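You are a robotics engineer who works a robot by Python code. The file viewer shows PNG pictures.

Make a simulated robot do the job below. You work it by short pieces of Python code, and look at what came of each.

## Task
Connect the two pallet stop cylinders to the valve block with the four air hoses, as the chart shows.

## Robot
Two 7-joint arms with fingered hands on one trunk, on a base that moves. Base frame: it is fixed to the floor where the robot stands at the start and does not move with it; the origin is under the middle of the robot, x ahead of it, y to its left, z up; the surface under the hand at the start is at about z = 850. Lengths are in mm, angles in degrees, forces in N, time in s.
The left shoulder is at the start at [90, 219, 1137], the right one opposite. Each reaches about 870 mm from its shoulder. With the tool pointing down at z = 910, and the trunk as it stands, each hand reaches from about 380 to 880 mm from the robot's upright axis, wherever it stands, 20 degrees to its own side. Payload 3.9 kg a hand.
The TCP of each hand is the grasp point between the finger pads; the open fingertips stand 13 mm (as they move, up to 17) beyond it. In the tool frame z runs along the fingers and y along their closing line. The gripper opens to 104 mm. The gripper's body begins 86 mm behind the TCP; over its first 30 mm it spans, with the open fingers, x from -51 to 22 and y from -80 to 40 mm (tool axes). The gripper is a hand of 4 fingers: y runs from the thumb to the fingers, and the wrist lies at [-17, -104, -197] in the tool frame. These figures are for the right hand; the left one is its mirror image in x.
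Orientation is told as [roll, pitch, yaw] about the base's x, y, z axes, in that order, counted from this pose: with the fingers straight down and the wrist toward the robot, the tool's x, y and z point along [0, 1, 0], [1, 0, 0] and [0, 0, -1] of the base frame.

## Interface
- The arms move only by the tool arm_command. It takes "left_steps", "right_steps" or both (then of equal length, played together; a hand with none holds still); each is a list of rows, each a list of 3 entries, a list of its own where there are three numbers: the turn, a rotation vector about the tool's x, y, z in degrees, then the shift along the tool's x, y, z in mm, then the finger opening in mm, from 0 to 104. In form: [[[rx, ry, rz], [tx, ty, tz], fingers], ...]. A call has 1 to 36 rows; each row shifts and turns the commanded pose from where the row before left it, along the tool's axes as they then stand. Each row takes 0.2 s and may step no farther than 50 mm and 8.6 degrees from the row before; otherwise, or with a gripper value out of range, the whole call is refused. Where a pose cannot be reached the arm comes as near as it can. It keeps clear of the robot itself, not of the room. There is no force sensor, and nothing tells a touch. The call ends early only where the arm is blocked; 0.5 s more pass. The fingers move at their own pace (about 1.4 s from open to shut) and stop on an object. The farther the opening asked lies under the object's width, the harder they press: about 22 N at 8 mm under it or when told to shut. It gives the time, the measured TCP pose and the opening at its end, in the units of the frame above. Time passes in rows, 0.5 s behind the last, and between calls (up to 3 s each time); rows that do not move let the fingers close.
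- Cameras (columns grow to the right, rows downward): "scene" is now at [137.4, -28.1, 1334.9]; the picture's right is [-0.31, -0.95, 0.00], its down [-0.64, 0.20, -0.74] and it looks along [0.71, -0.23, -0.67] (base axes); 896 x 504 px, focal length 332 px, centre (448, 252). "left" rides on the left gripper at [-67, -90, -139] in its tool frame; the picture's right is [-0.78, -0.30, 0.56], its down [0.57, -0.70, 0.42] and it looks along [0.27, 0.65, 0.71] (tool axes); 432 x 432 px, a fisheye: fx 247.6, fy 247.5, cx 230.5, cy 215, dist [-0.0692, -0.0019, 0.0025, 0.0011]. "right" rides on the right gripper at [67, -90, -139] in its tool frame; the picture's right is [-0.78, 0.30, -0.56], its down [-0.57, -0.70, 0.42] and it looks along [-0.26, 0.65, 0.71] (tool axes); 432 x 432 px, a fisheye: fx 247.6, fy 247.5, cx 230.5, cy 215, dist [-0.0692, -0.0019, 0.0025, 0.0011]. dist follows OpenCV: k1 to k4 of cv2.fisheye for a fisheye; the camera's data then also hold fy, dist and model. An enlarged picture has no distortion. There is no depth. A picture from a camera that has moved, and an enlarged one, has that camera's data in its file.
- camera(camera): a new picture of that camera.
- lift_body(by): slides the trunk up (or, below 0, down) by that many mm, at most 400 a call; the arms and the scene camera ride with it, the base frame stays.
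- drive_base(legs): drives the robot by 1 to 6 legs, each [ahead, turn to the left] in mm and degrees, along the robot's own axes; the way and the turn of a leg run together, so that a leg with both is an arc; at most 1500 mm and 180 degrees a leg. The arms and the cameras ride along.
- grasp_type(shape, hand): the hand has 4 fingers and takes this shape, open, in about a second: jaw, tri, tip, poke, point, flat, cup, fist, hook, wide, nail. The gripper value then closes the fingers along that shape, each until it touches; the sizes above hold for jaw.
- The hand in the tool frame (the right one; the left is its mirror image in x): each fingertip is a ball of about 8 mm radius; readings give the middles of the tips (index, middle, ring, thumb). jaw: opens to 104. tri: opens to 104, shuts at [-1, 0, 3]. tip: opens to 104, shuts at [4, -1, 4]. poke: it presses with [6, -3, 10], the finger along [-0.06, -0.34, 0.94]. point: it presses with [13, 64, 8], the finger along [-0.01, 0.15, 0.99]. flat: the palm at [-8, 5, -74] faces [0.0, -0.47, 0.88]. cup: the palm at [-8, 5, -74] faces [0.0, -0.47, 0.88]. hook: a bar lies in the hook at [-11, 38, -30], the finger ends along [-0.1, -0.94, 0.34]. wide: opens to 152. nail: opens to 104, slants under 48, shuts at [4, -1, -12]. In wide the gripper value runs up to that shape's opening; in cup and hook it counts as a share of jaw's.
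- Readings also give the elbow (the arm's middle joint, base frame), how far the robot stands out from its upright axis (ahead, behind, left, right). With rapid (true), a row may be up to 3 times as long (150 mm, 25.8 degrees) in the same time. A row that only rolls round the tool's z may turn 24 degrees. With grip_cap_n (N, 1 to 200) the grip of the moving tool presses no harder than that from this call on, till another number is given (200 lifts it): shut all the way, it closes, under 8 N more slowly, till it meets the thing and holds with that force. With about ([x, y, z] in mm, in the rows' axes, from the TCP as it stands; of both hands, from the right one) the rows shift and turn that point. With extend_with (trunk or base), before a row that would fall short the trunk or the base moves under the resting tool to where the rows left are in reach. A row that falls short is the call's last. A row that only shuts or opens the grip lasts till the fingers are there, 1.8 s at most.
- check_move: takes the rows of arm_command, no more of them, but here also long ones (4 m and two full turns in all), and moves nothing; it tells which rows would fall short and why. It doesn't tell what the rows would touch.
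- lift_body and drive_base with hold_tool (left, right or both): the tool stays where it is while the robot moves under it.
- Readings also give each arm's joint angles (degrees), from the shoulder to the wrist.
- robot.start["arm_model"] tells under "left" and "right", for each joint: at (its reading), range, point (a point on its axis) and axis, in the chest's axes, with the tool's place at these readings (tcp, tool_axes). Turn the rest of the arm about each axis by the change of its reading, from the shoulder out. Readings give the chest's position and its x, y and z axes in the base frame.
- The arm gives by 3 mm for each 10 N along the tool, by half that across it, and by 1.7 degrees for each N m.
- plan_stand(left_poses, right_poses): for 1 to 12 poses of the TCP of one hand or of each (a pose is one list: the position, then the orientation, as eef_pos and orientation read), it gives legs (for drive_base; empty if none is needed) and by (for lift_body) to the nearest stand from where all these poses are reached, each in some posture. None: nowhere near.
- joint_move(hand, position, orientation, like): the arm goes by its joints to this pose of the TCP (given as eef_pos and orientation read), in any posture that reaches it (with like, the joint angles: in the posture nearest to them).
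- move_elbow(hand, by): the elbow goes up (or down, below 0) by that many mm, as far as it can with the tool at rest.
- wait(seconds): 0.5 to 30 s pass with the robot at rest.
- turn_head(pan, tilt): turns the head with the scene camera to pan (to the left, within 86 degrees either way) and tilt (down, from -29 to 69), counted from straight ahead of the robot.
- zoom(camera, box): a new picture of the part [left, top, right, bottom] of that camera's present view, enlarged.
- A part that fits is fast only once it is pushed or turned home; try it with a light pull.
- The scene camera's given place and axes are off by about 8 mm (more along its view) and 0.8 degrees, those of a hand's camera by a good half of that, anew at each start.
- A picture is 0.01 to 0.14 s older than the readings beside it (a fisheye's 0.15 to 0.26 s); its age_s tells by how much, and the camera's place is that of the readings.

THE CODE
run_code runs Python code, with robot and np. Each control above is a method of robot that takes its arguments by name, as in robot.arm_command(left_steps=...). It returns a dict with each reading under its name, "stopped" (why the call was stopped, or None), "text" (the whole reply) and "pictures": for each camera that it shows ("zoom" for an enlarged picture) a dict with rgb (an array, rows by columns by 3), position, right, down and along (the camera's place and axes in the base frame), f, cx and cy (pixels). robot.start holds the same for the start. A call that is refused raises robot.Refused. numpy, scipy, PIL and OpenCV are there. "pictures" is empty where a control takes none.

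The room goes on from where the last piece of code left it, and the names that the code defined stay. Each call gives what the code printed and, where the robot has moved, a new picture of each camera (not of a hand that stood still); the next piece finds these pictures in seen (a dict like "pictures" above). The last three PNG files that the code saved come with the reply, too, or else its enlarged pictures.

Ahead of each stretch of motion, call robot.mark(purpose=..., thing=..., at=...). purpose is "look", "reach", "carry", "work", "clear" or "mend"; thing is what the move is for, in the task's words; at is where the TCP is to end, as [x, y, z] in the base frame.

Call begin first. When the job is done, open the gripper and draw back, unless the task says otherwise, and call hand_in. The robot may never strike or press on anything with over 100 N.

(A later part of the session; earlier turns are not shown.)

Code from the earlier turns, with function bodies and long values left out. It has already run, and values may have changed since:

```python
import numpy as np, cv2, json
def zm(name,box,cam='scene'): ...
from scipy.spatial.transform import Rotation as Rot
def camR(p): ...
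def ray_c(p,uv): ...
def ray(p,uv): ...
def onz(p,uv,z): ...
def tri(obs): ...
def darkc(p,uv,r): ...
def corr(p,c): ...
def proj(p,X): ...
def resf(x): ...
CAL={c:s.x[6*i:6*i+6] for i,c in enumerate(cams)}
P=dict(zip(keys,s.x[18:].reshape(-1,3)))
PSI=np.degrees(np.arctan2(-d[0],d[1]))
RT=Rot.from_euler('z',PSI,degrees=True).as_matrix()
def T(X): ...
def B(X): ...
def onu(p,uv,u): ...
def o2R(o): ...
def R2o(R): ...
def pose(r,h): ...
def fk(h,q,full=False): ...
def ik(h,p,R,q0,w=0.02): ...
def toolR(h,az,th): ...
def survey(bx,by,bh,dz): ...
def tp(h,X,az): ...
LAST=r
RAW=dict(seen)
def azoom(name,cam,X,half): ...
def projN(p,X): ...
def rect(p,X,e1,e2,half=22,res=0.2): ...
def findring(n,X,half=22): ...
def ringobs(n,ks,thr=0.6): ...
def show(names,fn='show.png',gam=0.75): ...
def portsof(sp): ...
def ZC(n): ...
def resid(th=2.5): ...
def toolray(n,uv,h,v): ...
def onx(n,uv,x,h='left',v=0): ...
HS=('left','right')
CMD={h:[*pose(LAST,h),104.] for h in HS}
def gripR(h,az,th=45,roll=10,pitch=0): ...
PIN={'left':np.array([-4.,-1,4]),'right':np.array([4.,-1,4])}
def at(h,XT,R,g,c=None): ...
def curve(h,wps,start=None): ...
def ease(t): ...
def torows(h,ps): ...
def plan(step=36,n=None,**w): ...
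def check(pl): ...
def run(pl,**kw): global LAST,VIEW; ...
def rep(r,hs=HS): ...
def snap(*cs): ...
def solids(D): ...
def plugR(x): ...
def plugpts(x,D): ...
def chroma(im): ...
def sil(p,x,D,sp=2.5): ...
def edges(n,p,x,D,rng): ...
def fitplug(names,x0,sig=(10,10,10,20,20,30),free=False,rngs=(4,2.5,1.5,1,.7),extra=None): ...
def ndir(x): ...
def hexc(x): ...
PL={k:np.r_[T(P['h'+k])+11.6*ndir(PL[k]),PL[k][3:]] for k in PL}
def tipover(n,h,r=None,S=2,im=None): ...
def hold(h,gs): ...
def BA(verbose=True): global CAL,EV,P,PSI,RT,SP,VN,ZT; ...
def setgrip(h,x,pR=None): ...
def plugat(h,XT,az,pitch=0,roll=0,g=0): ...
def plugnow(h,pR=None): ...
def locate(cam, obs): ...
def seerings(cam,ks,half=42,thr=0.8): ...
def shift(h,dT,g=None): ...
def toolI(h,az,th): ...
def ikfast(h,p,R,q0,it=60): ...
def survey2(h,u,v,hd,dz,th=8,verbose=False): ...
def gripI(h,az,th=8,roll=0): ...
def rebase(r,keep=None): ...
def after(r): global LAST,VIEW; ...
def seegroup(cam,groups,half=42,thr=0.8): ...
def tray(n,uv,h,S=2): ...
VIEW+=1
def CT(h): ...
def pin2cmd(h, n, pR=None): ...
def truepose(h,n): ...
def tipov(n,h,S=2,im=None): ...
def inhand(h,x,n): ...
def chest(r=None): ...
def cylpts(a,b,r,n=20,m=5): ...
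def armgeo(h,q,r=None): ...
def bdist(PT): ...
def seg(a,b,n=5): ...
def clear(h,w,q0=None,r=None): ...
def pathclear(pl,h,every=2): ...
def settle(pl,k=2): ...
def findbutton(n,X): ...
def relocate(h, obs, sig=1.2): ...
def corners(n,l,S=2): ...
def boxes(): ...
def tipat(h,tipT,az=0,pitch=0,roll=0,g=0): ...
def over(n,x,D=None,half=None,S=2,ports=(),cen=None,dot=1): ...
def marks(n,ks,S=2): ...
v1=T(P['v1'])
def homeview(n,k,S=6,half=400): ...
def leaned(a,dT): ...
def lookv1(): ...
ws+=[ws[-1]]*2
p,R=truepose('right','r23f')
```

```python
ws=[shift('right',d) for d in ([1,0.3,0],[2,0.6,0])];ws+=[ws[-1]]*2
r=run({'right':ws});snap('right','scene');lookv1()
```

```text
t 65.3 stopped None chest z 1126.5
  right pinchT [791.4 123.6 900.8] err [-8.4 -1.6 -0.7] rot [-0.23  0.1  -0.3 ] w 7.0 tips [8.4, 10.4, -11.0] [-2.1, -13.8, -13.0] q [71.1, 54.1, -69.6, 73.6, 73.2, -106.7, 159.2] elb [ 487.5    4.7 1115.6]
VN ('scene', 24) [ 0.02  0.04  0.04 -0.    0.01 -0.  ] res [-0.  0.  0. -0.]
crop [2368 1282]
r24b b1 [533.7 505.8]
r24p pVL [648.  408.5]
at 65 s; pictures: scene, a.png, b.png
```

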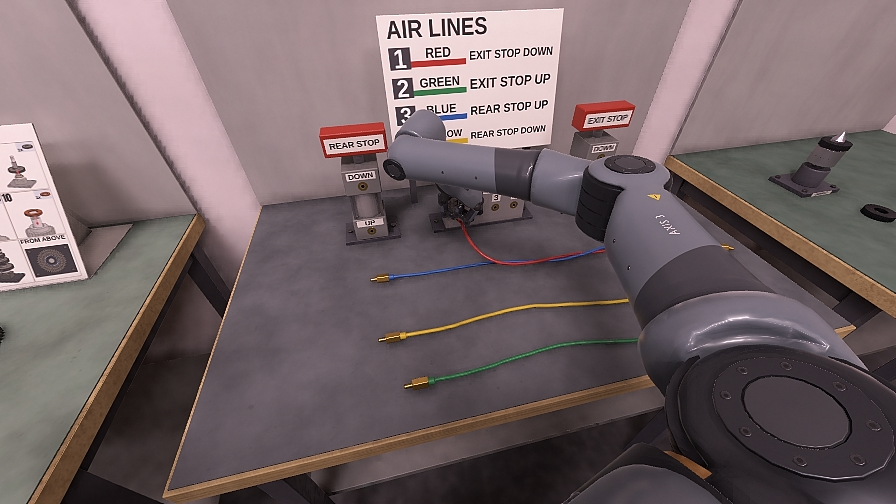

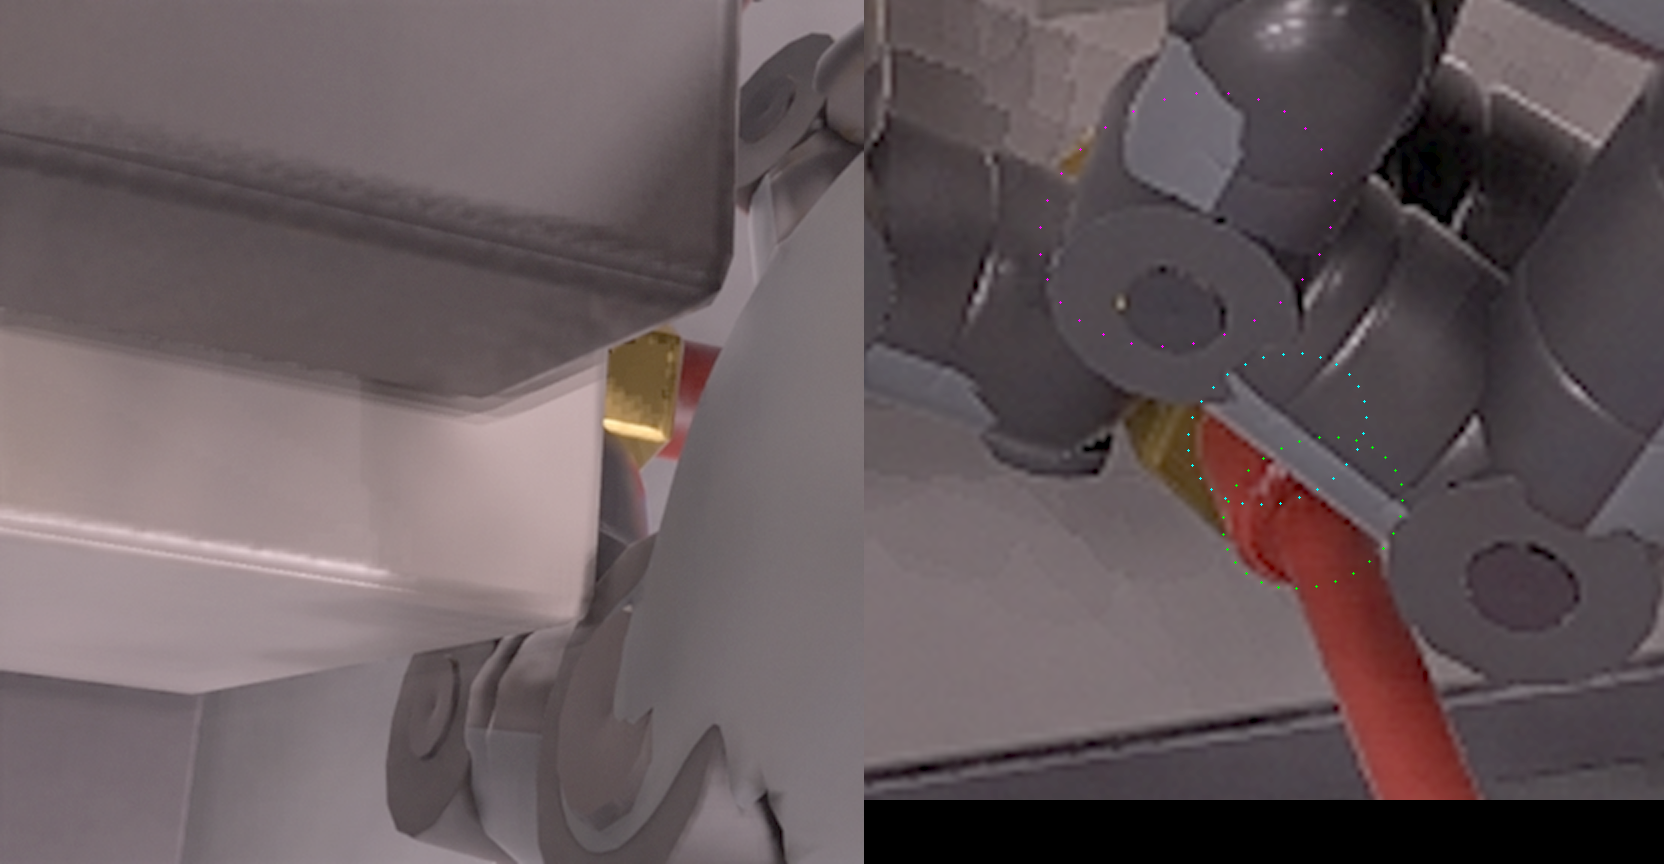

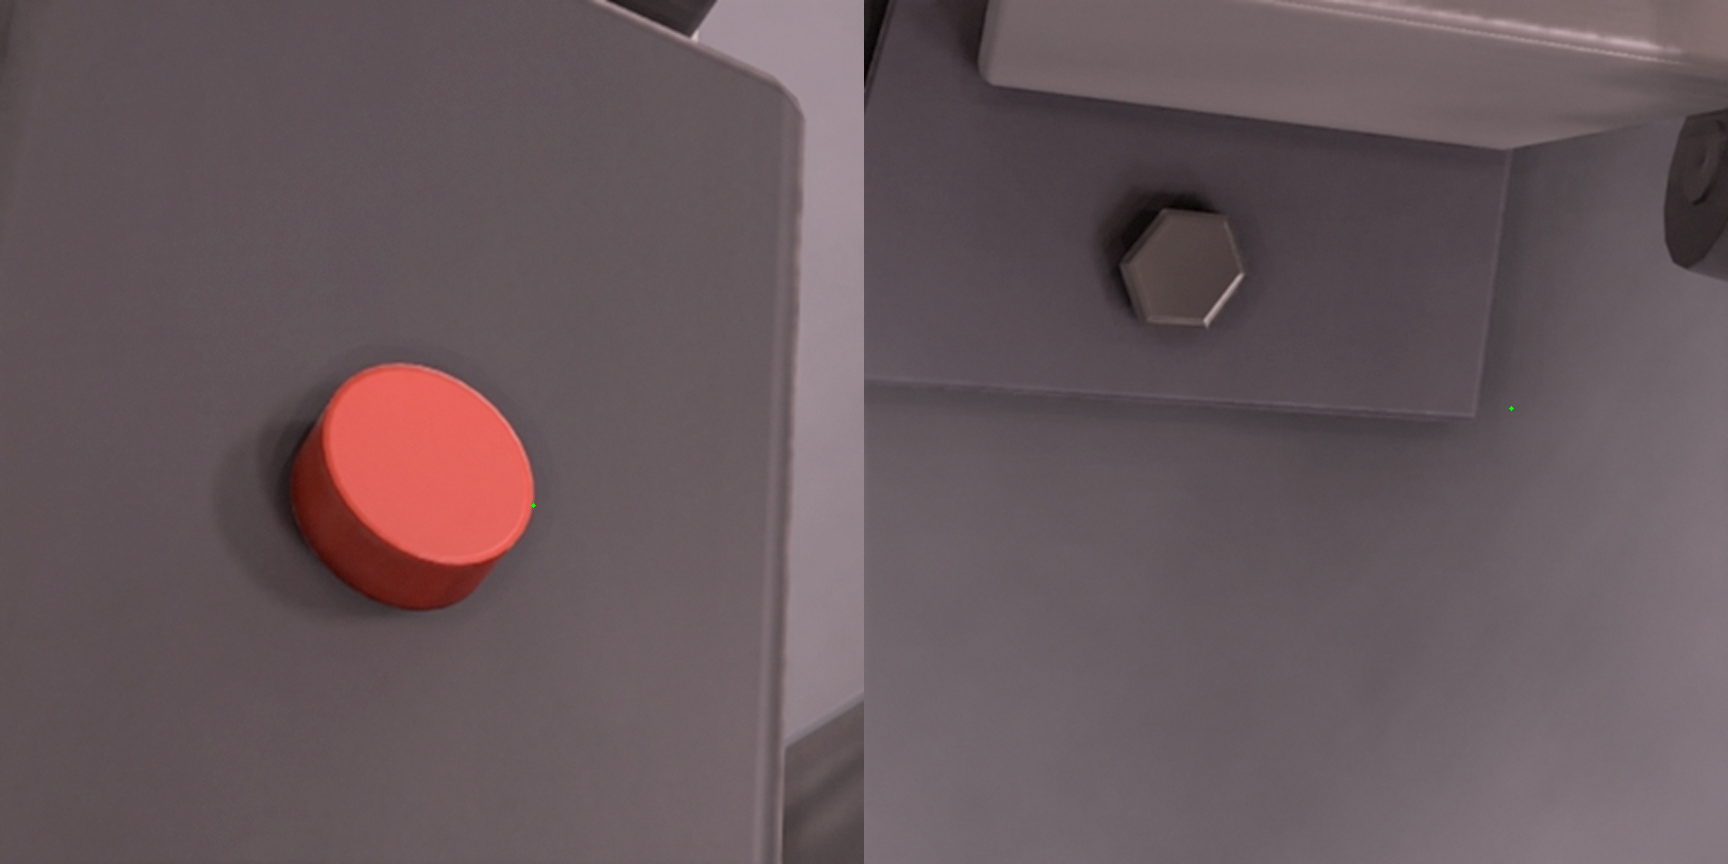

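```python
ws=[shift('right',d) for d in ([-3.5,-.3,0],[-7,-.6,0],[-10,-.8,0])];ws+=[ws[-1]]*2
robot.mark(purpose='work',thing='red hose, light pull at valve port 1',at=list(ws[-1][0]))
r=run({'right':ws},grip_cap_n=7);snap('right','scene');lookv1()
```

```text
t 66.6 stopped None chest z 1121.8
  right pinchT [789.7 122.3 901.7] err [-0.1 -2.   0.2] rot [ 0.02 -0.09 -0.12] w 8.1 tips [8.4, 10.4, -11.0] [1.1, -16.0, -13.7] q [70.6, 55.6, -68.8, 76.3, 73.4, -107.2, 160.0] elb [ 485.3   -2.1 1116. ]
VN ('scene', 25) [ 0.    0.05  0.07 -0.    0.    0.  ] res [ 0.  0. -0. -0.]
crop [2375 1283]
r25b b1 [411.8 458.9]
r25p pVL [604.3 403.6]
at 67 s; pictures: scene, a.png, b.png
```

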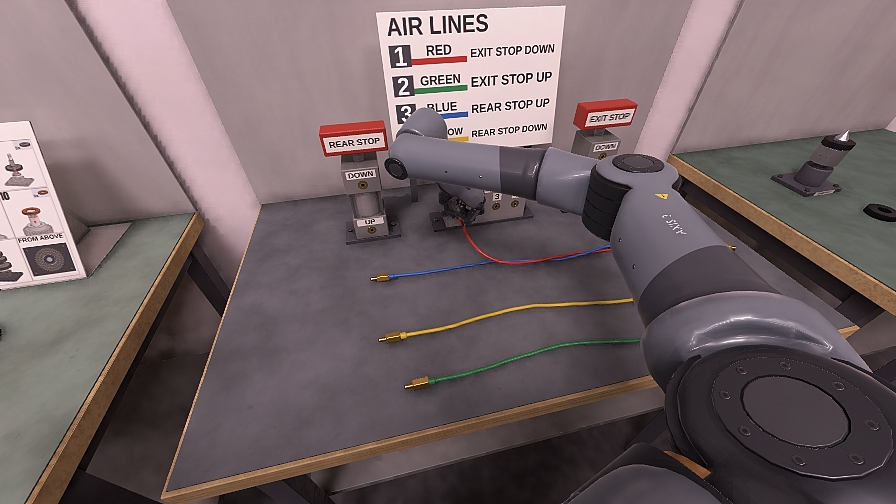

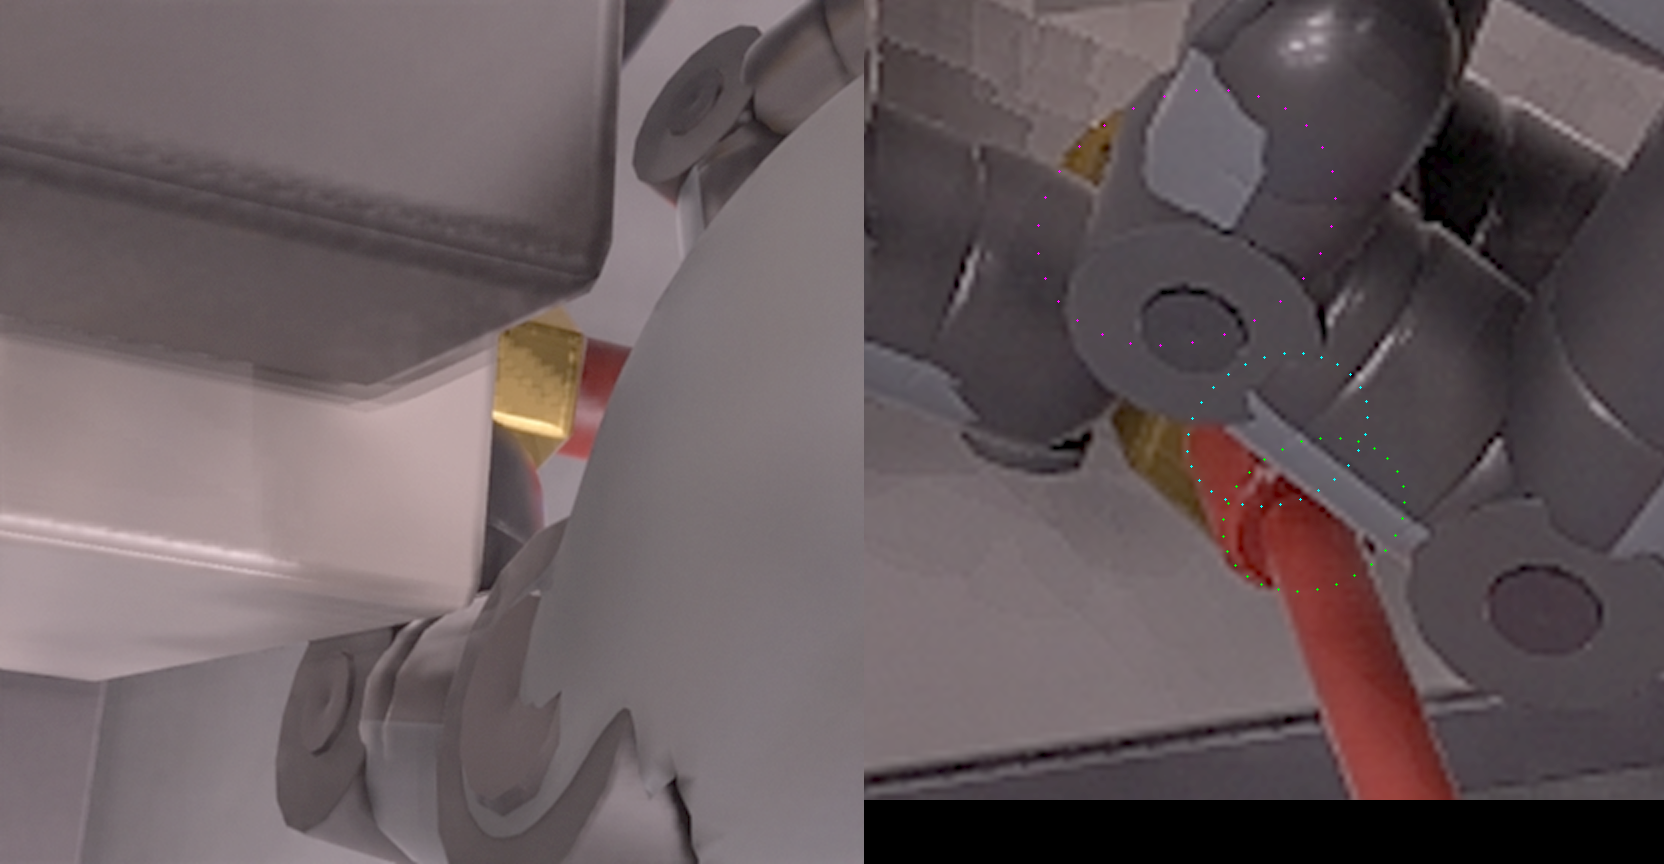

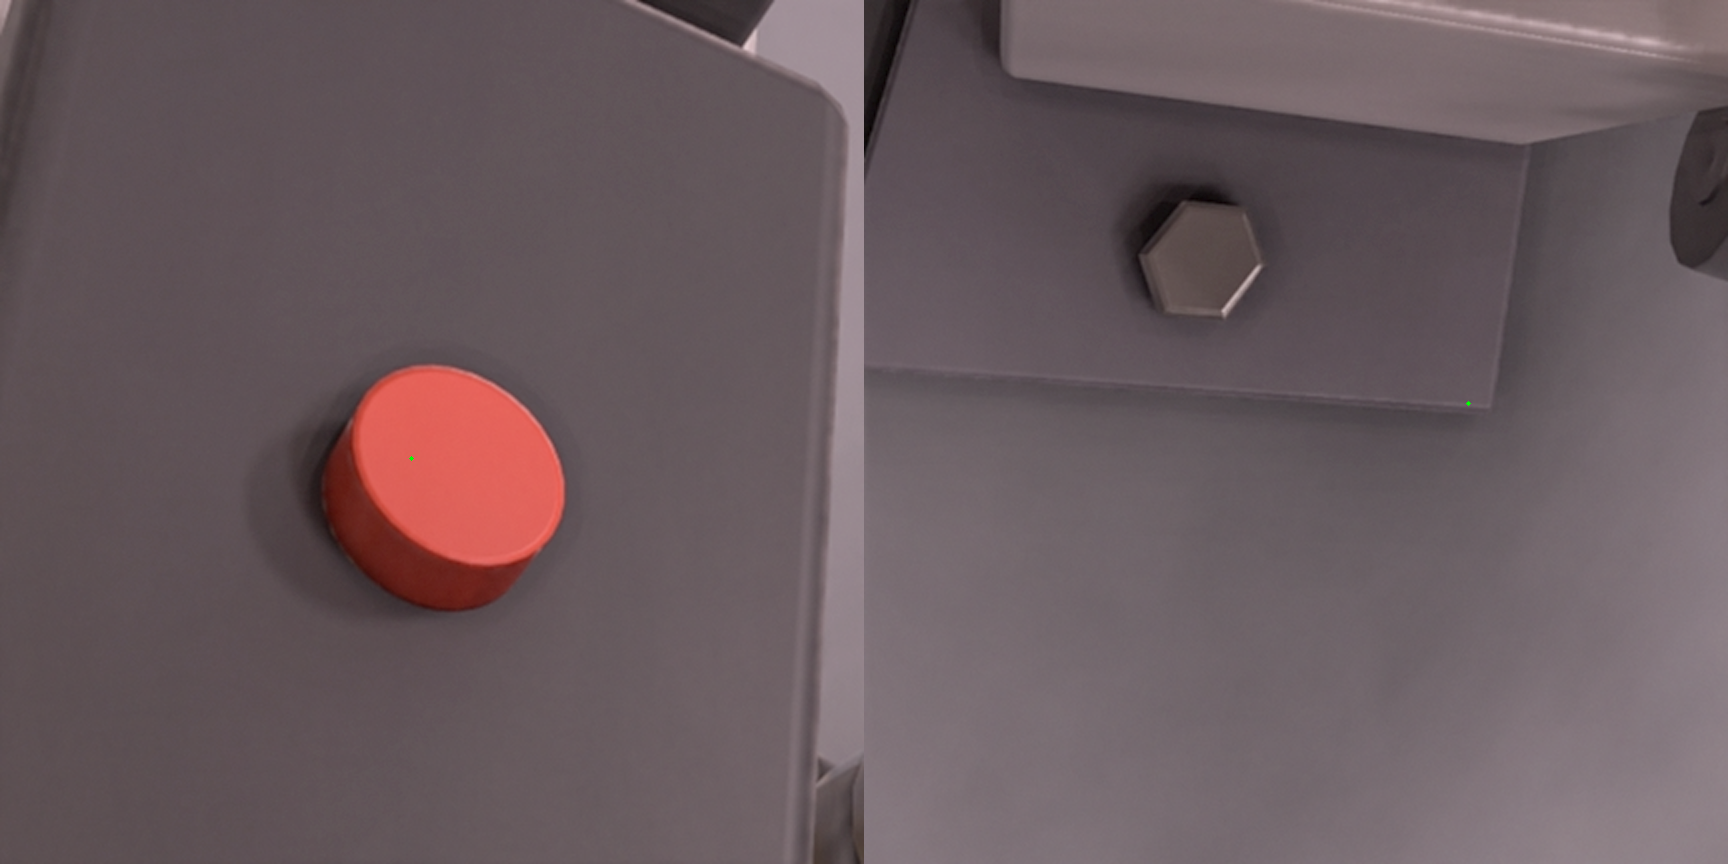

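```python
def locplug(k,uv=None,az=None,cams_=('scene',),half=42):
    x0=PL[k].copy()
    if uv is not None:
        if az is not None:x0[3]=az
        x0[:3]=T(onz(corr(RAW[cams_[0]],CAL[cams_[0]]),uv,ZT+7.7))+11.6*ndir(x0)
    x0[2]=ZT+7.7;ns=[]
    for c in cams_:
        n='%s%d%s'%(c[0],VIEW,k);azoom(n,c,B(hexc(x0)),half);ns.append(n)
    x,D,ne,e=fitplug(ns,x0,sig=(10,10,.3,20,2,15),rngs=(6,4,2.5,1.5,1,.7));PL[k]=x;print(k,x,ne,round(e,2));return [over(n,x) for n in ns]
show(locplug('blueL',(379,279),90),'a.png')
def pickpose(h,k,dz,th=13,back=18,g=29):
    x=PL[k];c=x[:3]-back*ndir(x);sg=1 if h=='right' else -1
    return at(h,[c[0],c[1],ZT+8+dz],gripI(h,x[3]-14*sg,th,-0.5*sg),g)
p,R=CMD['right'][:2]
up=[p+B([-14,6,42]),R,30]
pl=plan(step=36,right=[up,[B([715,215,945]),gripI('right',28,13,6),29],pickpose('right','blueL',28)])
pl['right']=hold('right',[20,30])+pl['right'];settle(pl)
pathclear(pl,'right');check(pl)
```

```text
blueL [677.6 328.7 857.4  87.9   0.   -0.4] [54] 0.35
clear {'arm': (41.5, 'rhead'), 'cam': (31.2, 'rhead'), 'hand': (0.7, 'valve')} ik err 0 end q [ 55.  61. -67. 121.  33. -82. 111.]
every row is in reach
right fingertips at the last pose, as now bent (base frame): [[736.0, 173.0, 885.0], [711.0, 153.0, 927.0], [700.0, 136.0, 929.0], [709.0, 178.0, 886.0]]
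at 67 s; pictures: scene, a.png
```

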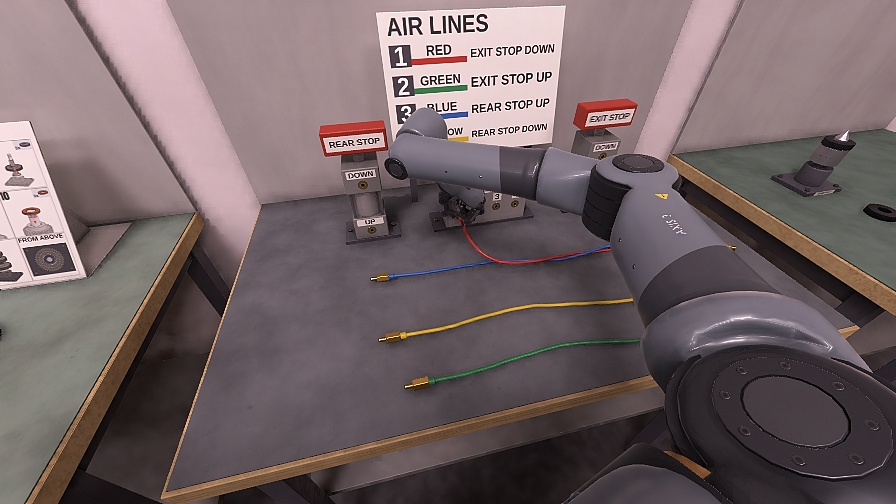

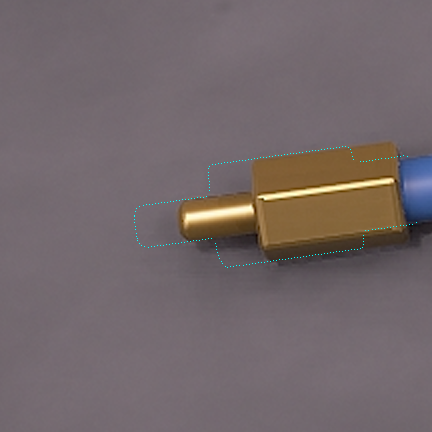

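```python
def locplug(k,uv=None,az=None,cams_=('scene',),half=42,zs=.3):
    x0=PL[k].copy()
    if uv is not None:
        if az is not None:x0[3]=az
        x0[:3]=T(onz(corr(RAW[cams_[0]],CAL[cams_[0]]),uv,ZT+7.7))+11.6*ndir(x0)
    x0[2]=ZT+7.7;ns=[]
    for c in cams_:
        n='%s%d%s'%(c[0],VIEW,k);azoom(n,c,B(hexc(x0)),half);ns.append(n)
    best=None
    for d in (0,-6,6):
        y=x0.copy();y[:3]+=d*ndir(x0);o=fitplug(ns,y,sig=(10,10,zs,20,2,15),rngs=(5,3,1.5,1,.7))
        if best is None or sum(o[2])>sum(best[2]):best=o
    x,D,ne,e=best;PL[k]=x;print(k,x,ne,round(e,2));return [over(n,x) for n in ns]
ims=locplug('blueL',(380,279),88)
print(abs(PL['blueL'][1]-321.5));assert abs(PL['blueL'][1]-321.5)<3
w0=[shift('right',[-1,0,0],20),shift('right',[-3,0,1],30)]
st=CMD['right'];CMD['right']=w0[-1]
pl=plan(step=36,right=[up,[B([715,215,945]),gripI('right',28,13,6),29],pickpose('right','blueL',28)]);CMD['right']=st
robot.mark(purpose='clear',thing='red hose, left plug',at=list(up[0]))
pl['right']=w0+pl['right'];settle(pl)
k=2+int(np.argmin([np.linalg.norm(w[0]-up[0]) for w in pl['right'][2:]]));print(k,len(pl['right']))
robot.mark(purpose='reach',thing='blue hose, left plug',at=list(pl['right'][-1][0]))
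r=run(pl);snap('right','scene')
seegroup('right',[['rD'],['rU']],half=36);seegroup('scene',[['v2','v3','v4']])
ims+=locplug('blueL',cams_=('right',),half=36)
azoom('s26v','scene',P['v1'],42)
show(ims,'a.png');show([homeview('s26v','v1')],'b.png',.6)
print('hand err',T(truepose('right','r26blueL')[0]-CMD['right'][0]))
```

```text
blueL [677.3 321.5 857.4  86.1  -1.8  -0.6] [133] 0.32
0.03620002002082856
5 24
t 72.5 stopped None chest z 1118.5
  right pinchT [676.4 304.  886.1] err [0.4 0.3 0.4] rot [-0.22  0.28  0.26] w 30.8 tips [8.1, 22.0, -11.4] [-0.1, -23.7, -13.3] q [70.9, 67.2, -84.5, 122.4, 39.5, -75.3, 120.4] elb [ 460.2  -52.5 1131.8]
r26rD rD 0.97 [-1.6  0.2]
r26rU rU 0.97 [-1.8 -0.4]
VN ('right', 26) [ 1.28  0.87 -0.56 -0.03  0.07 -0.02] res [-0.2 -0.2  0.3  0.3]
s26v2 v2 0.96 [-0.1 -0.1]
s26v2 v3 0.96 [-0.1 -0.1]
s26v2 v4 0.96 [-0.1 -0.1]
VN ('scene', 26) [ 0.04  0.03 -0.02 -0.    0.    0.  ] res [-0. -0.  0.  0.  0. -0.]
blueL [677.2 321.7 857.4  87.5   0.7  -0.5] [240] 0.28
crop [2369 1305]
hand err [-0.2  0.1  1.5]
at 73 s; pictures: scene, right, a.png, b.png
```

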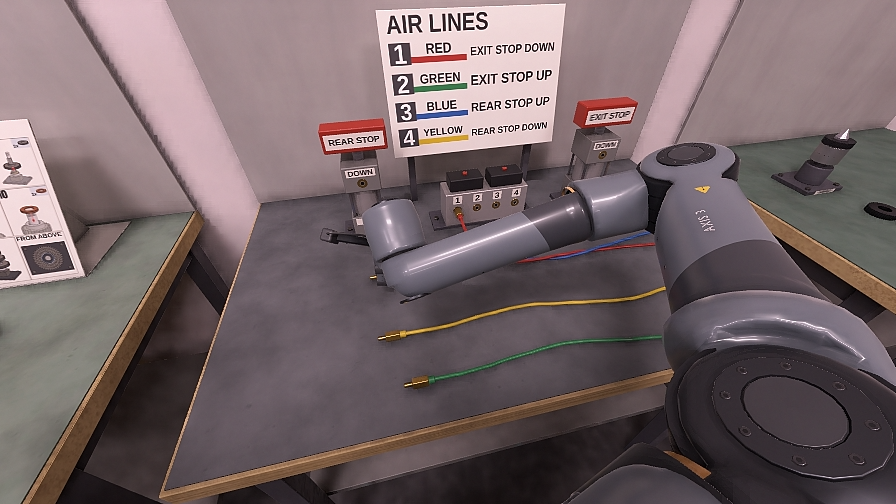

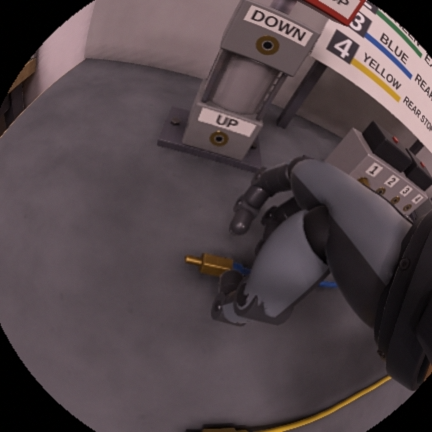

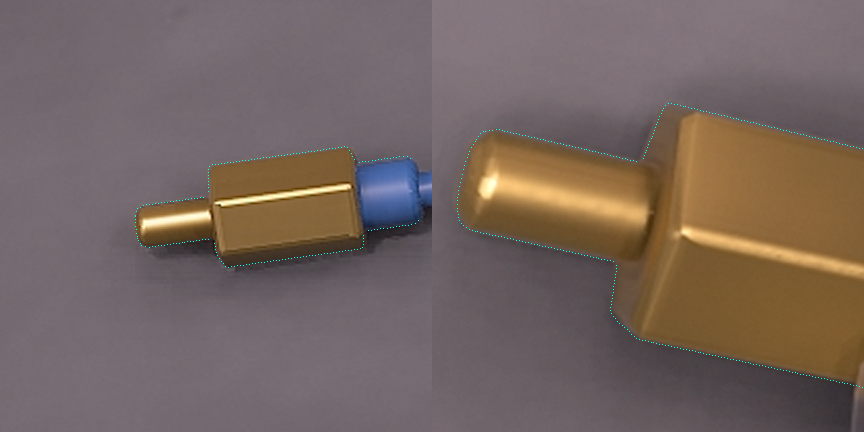

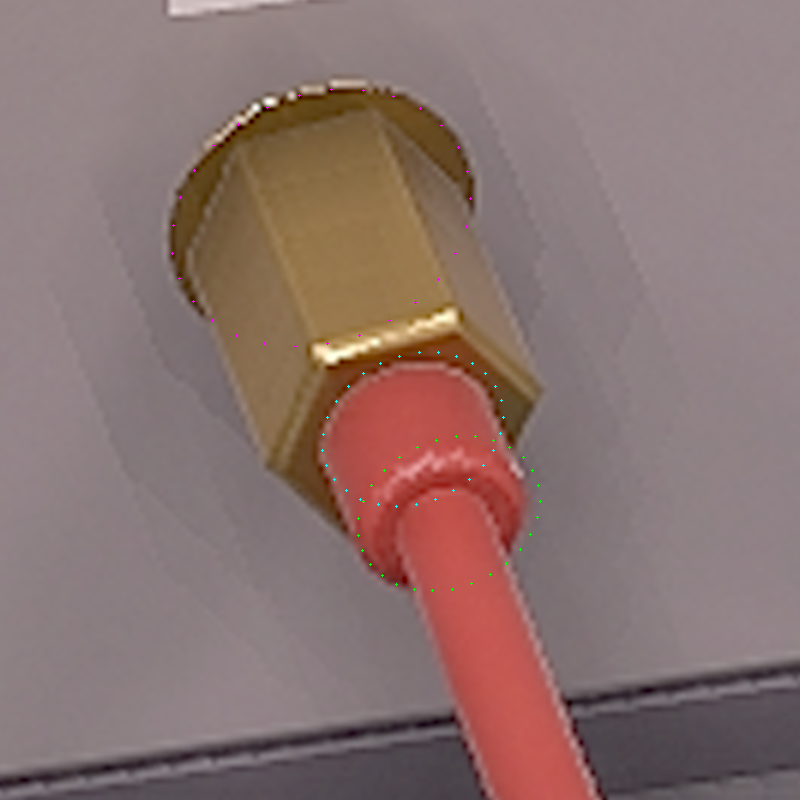

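```python
def pick(h,k,thing,dz=-2.8,lift=24,**kw):
    w1=pickpose(h,k,12,**kw);w2=pickpose(h,k,dz,**kw)
    pl=plan(step=11,**{h:[w1,w2]});p,R,_=w2
    pl[h]+=[[p,R,28],[p,R,0]]+[[p+B([0,0,d*lift]),R,0] for d in (.2,.5,.8,1,1,1)]
    robot.mark(purpose='reach',thing=thing,at=list(p));r=run(pl,grip_cap_n=6);snap(h,'scene')
    x0=PL[k].copy();x0[2]+=lift+dz;n='%s%df'%(h[0],VIEW);azoom(n,h,B(x0[:3]-8*ndir(x0)),45);pin2cmd(h,n)
    x,D,ne,e=fitplug([n],x0,sig=(2,2,2,8,10,20));print(x,ne,round(e,2));inhand(h,x,n);setgrip(h,x)
    show([tipov(n,h,im=over(n,x,half=432))],'a.png',.6);return x
x=pick('right','blueL','blue hose, left plug')
```

```text
t 76.3 stopped None chest z 1125.5
  right pinchT [676.1 303.  879.7] err [-0.4 -0.6  0.8] rot [-0.04  0.22 -0.33] w 16.3 tips [8.8, 14.0, -11.7] [1.2, -16.0, -13.8] q [69.1, 66.5, -84.6, 121.7, 37.5, -74.2, 120.1] elb [ 461.5  -52.5 1125.9]
[678.  320.2 877.5  88.5   4.    4.2] [216] 0.47
  tips in plug frame [array([-15.6, -14.4,   2.9]), array([-15.4,  16.6,   2.9])] origin in tool [19.6 -4.  -7.6] dir [ 0.955 -0.258  0.146] roll 4.2
at 76 s; pictures: scene, right, a.png
```

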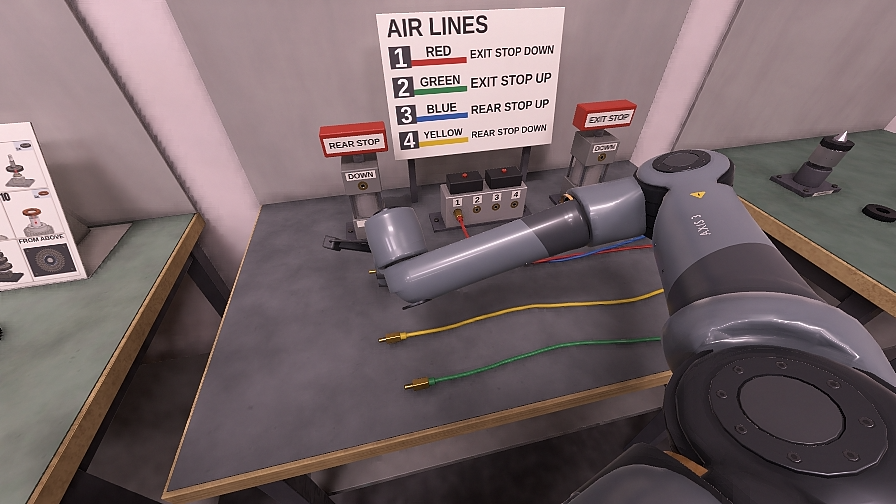

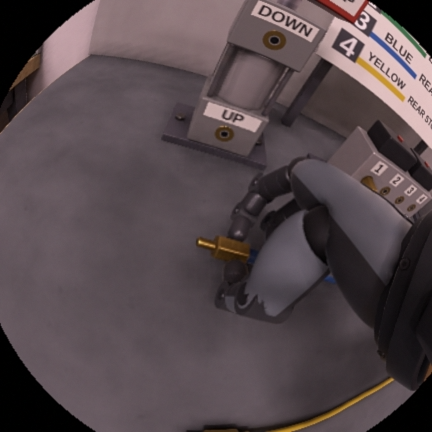

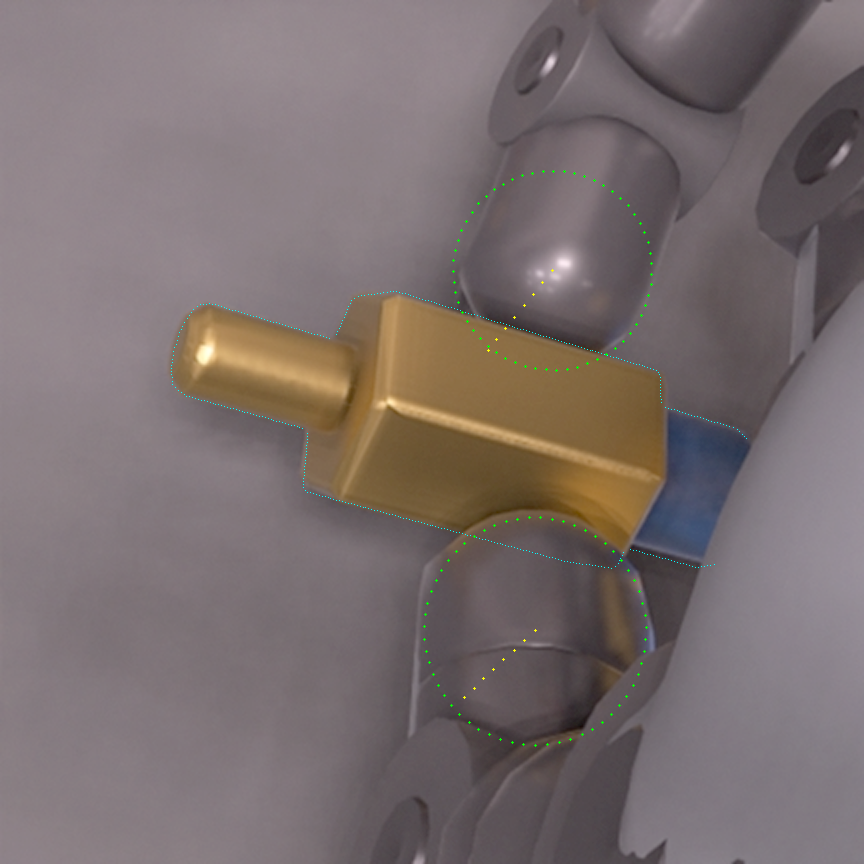

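```python
rU=T(P['rU']);print(rU)
pl=plan(step=24,right=[plugat('right',[700,330,890],60,2),plugat('right',[745,325,886],15,1),plugat('right',rU+[-28,0,0],0)])
pl['right']=hold('right',[0])+pl['right'];settle(pl);print(len(pl['right']));pathclear(pl,'right');check(pl)
print(clear('right',plugat('right',rU+[3,0,0],0)))
st=torows('right',pl['right']+[plugat('right',rU+[12,0,0],0)]);print(robot.check_move(right_steps=st)['text'])
```

```text
[804.6 321.1 881.5]
30
clear {'arm': (41.9, 'rup'), 'cam': (20.5, 'rhead'), 'hand': (28.3, 'rlo')} ik err 0 end q [  98.   13. -120.   42.  112.  -99.  163.]
every row is in reach
right fingertips at the last pose, as now bent (base frame): [[806.0, 154.0, 885.0], [790.0, 181.0, 921.0], [774.0, 193.0, 926.0], [812.0, 184.0, 884.0]]
(array([  88.1,    3.1, -102. ,   16.1,   88.6, -104.5,  150.2]), np.float64(12.5), 'arm', (20.7, 'rup'), 'cam', (20.7, 'rhead'), 'hand', (-0.7, 'rlo'))
right hand would fall short: row 31 (row 31: the arm is stretched; short by 21.0 mm and 0.0 degrees; no clear posture reaches the last pose from here; it does with the base 100.0 mm ahead and 0.0 to the left; it does with the tool turned by [27.0, -13.0, 5.0] degrees about the base axes; with extend_with the robot looks for a place from which the rows are in reach)
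right fingertips at the last pose, as now bent (base frame): [[845.0, 146.0, 885.0], [829.0, 174.0, 921.0], [813.0, 185.0, 926.0], [851.0, 176.0, 884.0]]
at 76 s; pictures: scene
```

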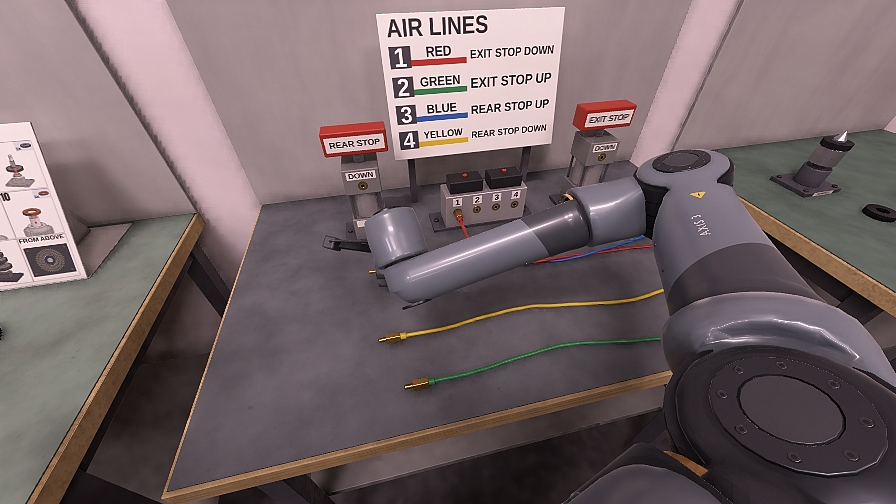

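```python
def poseI(h,kind,X,th=13,roll=0):
    sg=1 if h=='right' else -1
    if kind=='pick': return at(h,[X[0],X[1],856],gripI(h,X[3]-14*sg,th,0),0)
    R=Rot.from_rotvec(np.radians(roll)*B([1,0,0])).as_matrix()@gripI(h,-16*sg,th-5,0)
    return at(h,np.array(X[:3])+[-8,0,0],R,0)
def surv(h,ops,u,v,hd,dz,verbose=False):
    Rb=RT@Rot.from_euler('z',hd,degrees=True).as_matrix();c=B([u,v,1122.7+dz]);out=[]
    for nm,w,kind in ops:
        q0=[60,55,-60,100,40,-85,100] if kind=='pick' else [70,45,-70,60,70,-100,150]
        q,e,m,pts=ikfast(h,Rb.T@(w[0]-c),Rb.T@w[1],q0,it=40);out.append(-e if e>1 else min(m.min(),q[3]-25))
        if verbose: print(nm,round(e,1),q.round(0),T(Rb@pts[3]+c).round(0))
    return np.array(out)
ops=[('rU',poseI('right','ins',T(P['rU'])),'i'),('yelL',poseI('right','pick',[534,296,0,90]),'pick'),('rD',poseI('right','ins',T(P['rD'])),'i'),('grnL',poseI('right','pick',[444,264,0,90]),'pick'),('v2',poseI('right','ins',T(P['v2']),roll=15),'i')]
for d,turn in ((0,0),(40,0),(60,0),(30,8),(0,14),(60,8)):
    hd=15.6+turn;a=np.radians(15.6+turn/2)
    for dz in (0,60,130): print(d,turn,dz,surv('right',ops,67.5+d*np.cos(a),286+d*np.sin(a),hd,dz).round(0))
```

```text
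0 0 0 [-61.   7. -16.   1.  19.]
0 0 60 [-236.   11. -107.    5.   19.]
0 0 130 [-145.   21.  -42.   12.   22.]
40 0 0 [  9.   7.  11. -30.  14.]
40 0 60 [ 8.  9. 10.  2. 14.]
40 0 130 [-9. 17.  8. 10. 18.]
60 0 0 [  6.   5.   9. -57.  12.]
60 0 60 [ 3.  8.  7.  1. 12.]
60 0 130 [-7. 15.  0.  9. 16.]
30 8 0 [  6.   3.   9. -73.  14.]
30 8 60 [ 3.  7.  7. -2. 14.]
30 8 130 [ 0. 14.  1.  8. 17.]
0 14 0 [  7.   4.  10. -79.  17.]
0 14 60 [ 5.  7.  8. -3. 16.]
0 14 130 [-7. 14.  6.  7. 17.]
60 8 0 [   0.    1.    6. -119.   12.]
60 8 60 [-17.   5.   4. -29.  11.]
60 8 130 [  2.  11. -25.   6.  15.]
at 76 s; pictures: none, as the robot has not moved
```

```python
def ride(r,r0):
    # the arms ride with the base: carry the commanded poses along, by the mean change in the readings
    d=np.mean([r[h+'_orientation'][2]-r0[h+'_orientation'][2] for h in HS]+[r['robot x, y, heading'][2]-r0['robot x, y, heading'][2]])
    for h in HS:
        CMD[h][1]=Rot.from_euler('z',d,degrees=True).as_matrix()@CMD[h][1];CMD[h][0]=np.array(r[h+'_eef_pos'],float)
robot.mark(purpose='carry',thing='blue hose, left plug to rear stop UP',at=list(plugat('right',rU+[-28,0,0],0)[0]))
r0=LAST;r=robot.drive_base(legs=[[45,0]]);after(r);ride(r,r0);rep(r);print(T(r['robot x, y, heading'][:2]+[0]),r['robot x, y, heading'][2]-PSI)
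x0=plugnow('right');print(x0)
pl=plan(step=24,right=[plugat('right',[730,334,888],55,2),plugat('right',[752,326,885],15,1),plugat('right',rU+[-28,0,0],0)])
pl['right']=hold('right',[0])+pl['right'];settle(pl);print(len(pl['right']));pathclear(pl,'right')
st=torows('right',pl['right']+[plugat('right',rU+[12,0,0],0)]);print(robot.check_move(right_steps=st)['text'])
```

```text
t 77.8 stopped None chest z 1125.3
  left pinchT [ 435.6  769.9 1023.3] err [0. 0. 0.] rot [ 0.03 -0.1  -0.03] w 57.7 tips [-9.6, 36.5, 3.5] [-0.4, -37.5, 4.0] q [43.6, 140.7, -47.9, 144.0, 97.4, -31.8, 38.3] elb [  -0.4  708.1 1316.6]
  right pinchT [717.3 316.2 880.4] err [0. 0. 0.] rot [-0.16  0.15 -0.16] w 0.0 tips [7.7, 4.4, -12.4] [-0.4, -8.4, -13.8] q [69.1, 66.5, -84.6, 121.7, 37.5, -74.2, 120.1] elb [ 508.4  -44.5 1127.3]
[110.8 297.    0. ] 15.428067898279071
[718.8 332.7 878.9  88.5   4.    4.2]
30
clear {'arm': (41.9, 'rup'), 'cam': (20.5, 'rhead'), 'hand': (28.3, 'rlo')} ik err 14.9 end q [ 113.   14. -138.   64.  132.  -86.  168.]
every row is in reach
right fingertips at the last pose, as now bent (base frame): [[851.0, 155.0, 883.0], [833.0, 173.0, 913.0], [816.0, 185.0, 918.0], [849.0, 170.0, 882.0]]
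at 78 s; pictures: scene, right, left
```

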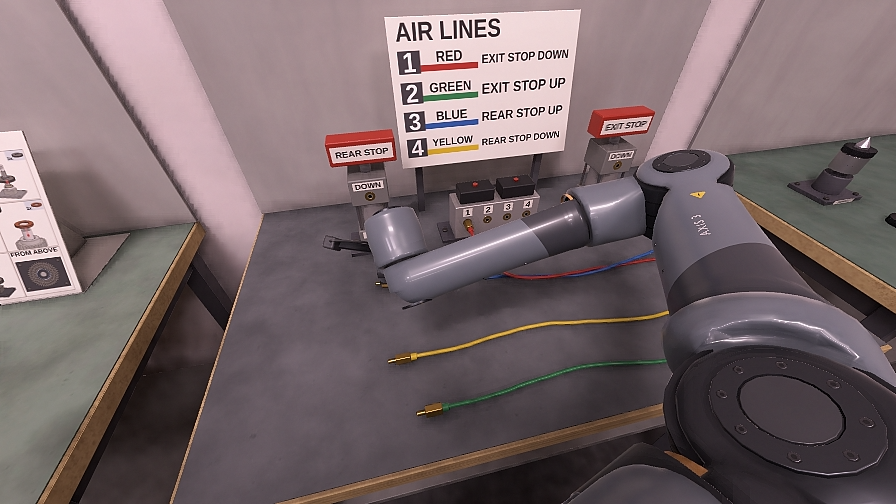

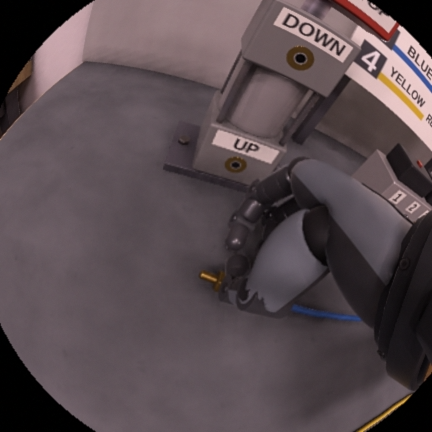

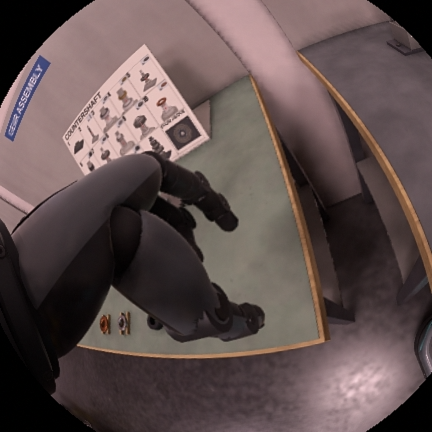

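```python
snap('right','scene');seegroup('right',[['rD'],['rU']],half=36);seegroup('scene',[['v2','v3','v4'],['rD']])
d=T(truepose('right','r%drD'%VIEW)[0]-CMD['right'][0]);print('true minus reading',d)
t1=T(onz(corr(RAW['right'],CAL['right']),(201,274),ZT+7.7));t2=T(onz(corr(RAW['scene'],CAL['scene']),(375,283),ZT+7.7));print(t1,t2)
PL['blueL']=np.r_[t1+[0,-13,0],82,0,0]
show(locplug('blueL',cams_=('right','scene'),half=36),'a.png')
```

```text
r28rD rD 0.94 [ 1.5 -2.5]
r28rU rU 0.95 [ 1.  -1.5]
VN ('right', 28) [-1.68 -0.02  2.77 -0.05  0.07 -0.12] res [-1.  -0.3  0.8  0.3]
s28v2 v2 0.96 [ 0.3 -0.3]
s28v2 v3 0.96 [ 0.3 -0.3]
s28v2 v4 0.85 [ 0.2 -0.6]
s28rD rD 0.96 [ 0.2 -0.3]
VN ('scene', 28) [-0.1   0.18  0.31 -0.01 -0.01  0.01] res [-0.1 -0.5 -0.1 -0.6  0.1  0.9  0.   0.2]
true minus reading [ 2.4  0.8 -2.1]
[707.  335.8 857.4] [709.7 338.5 857.4]
blueL [704.5 324.7 857.5  77.6   0.1  -0.2] [131, 62] 0.35
at 78 s; pictures: a.png
```

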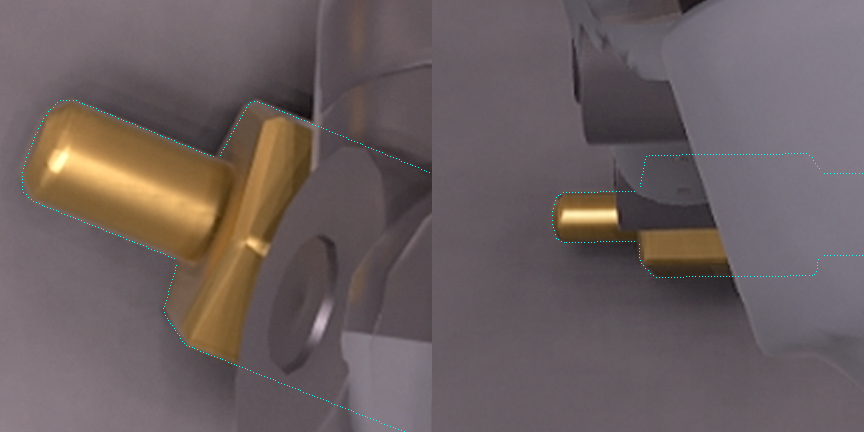

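```python
CMD['right'][0]=B([719.4,315.8,878.8])-CMD['right'][1]@PIN['right']
def grab(h,k,thing,dz=-4.6,cap=9,pre=None,purpose='reach',**kw):
    w1=pickpose(h,k,13,**kw);w2=pickpose(h,k,dz,**kw)
    pl=plan(step=11,**{h:(pre or [])+[w1,w2]});p,R,_=w2
    pl[h]+=[[p,R,28],[p,R,28],[p,R,0],[p,R,0]]
    robot.mark(purpose=purpose,thing=thing,at=list(p));r=run(pl,grip_cap_n=cap);snap(h,'scene')
    x0=PL[k].copy();n='%s%df'%(h[0],VIEW);azoom(n,h,B(x0[:3]-8*ndir(x0)),45);pin2cmd(h,n)
    x,D,ne,e=fitplug([n],x0,sig=(2,2,4,8,10,20));print(x,ne,round(e,2));inhand(h,x,n);setgrip(h,x)
    show([tipov(n,h,im=over(n,x,half=432))],'a.png',.6);return x
x=grab('right','blueL','blue hose, left plug',pre=[pickpose('right','blueL',22,th=11,back=18.5)],purpose='mend',th=11,back=18.5)
```

```text
t 81.6 stopped None chest z 1125.3
  right pinchT [698.7 307.  858.3] err [-1.9  0.4  5.2] rot [-0.    0.22  0.03] w 14.3 tips [7.9, 12.0, -11.6] [1.7, -18.8, -13.5] q [67.0, 62.8, -85.0, 122.3, 37.1, -84.2, 129.3] elb [ 511.   -28.7 1109.7]
[702.2 323.9 852.   81.3   0.1  -3.3] [221] 0.46
  tips in plug frame [array([-17.4, -14.4,   1. ]), array([-14.2,  16.9,   1.4])] origin in tool [19.7 -7.1 -8.5] dir [ 0.936 -0.305  0.177] roll -3.3
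at 82 s; pictures: scene, right, a.png
```

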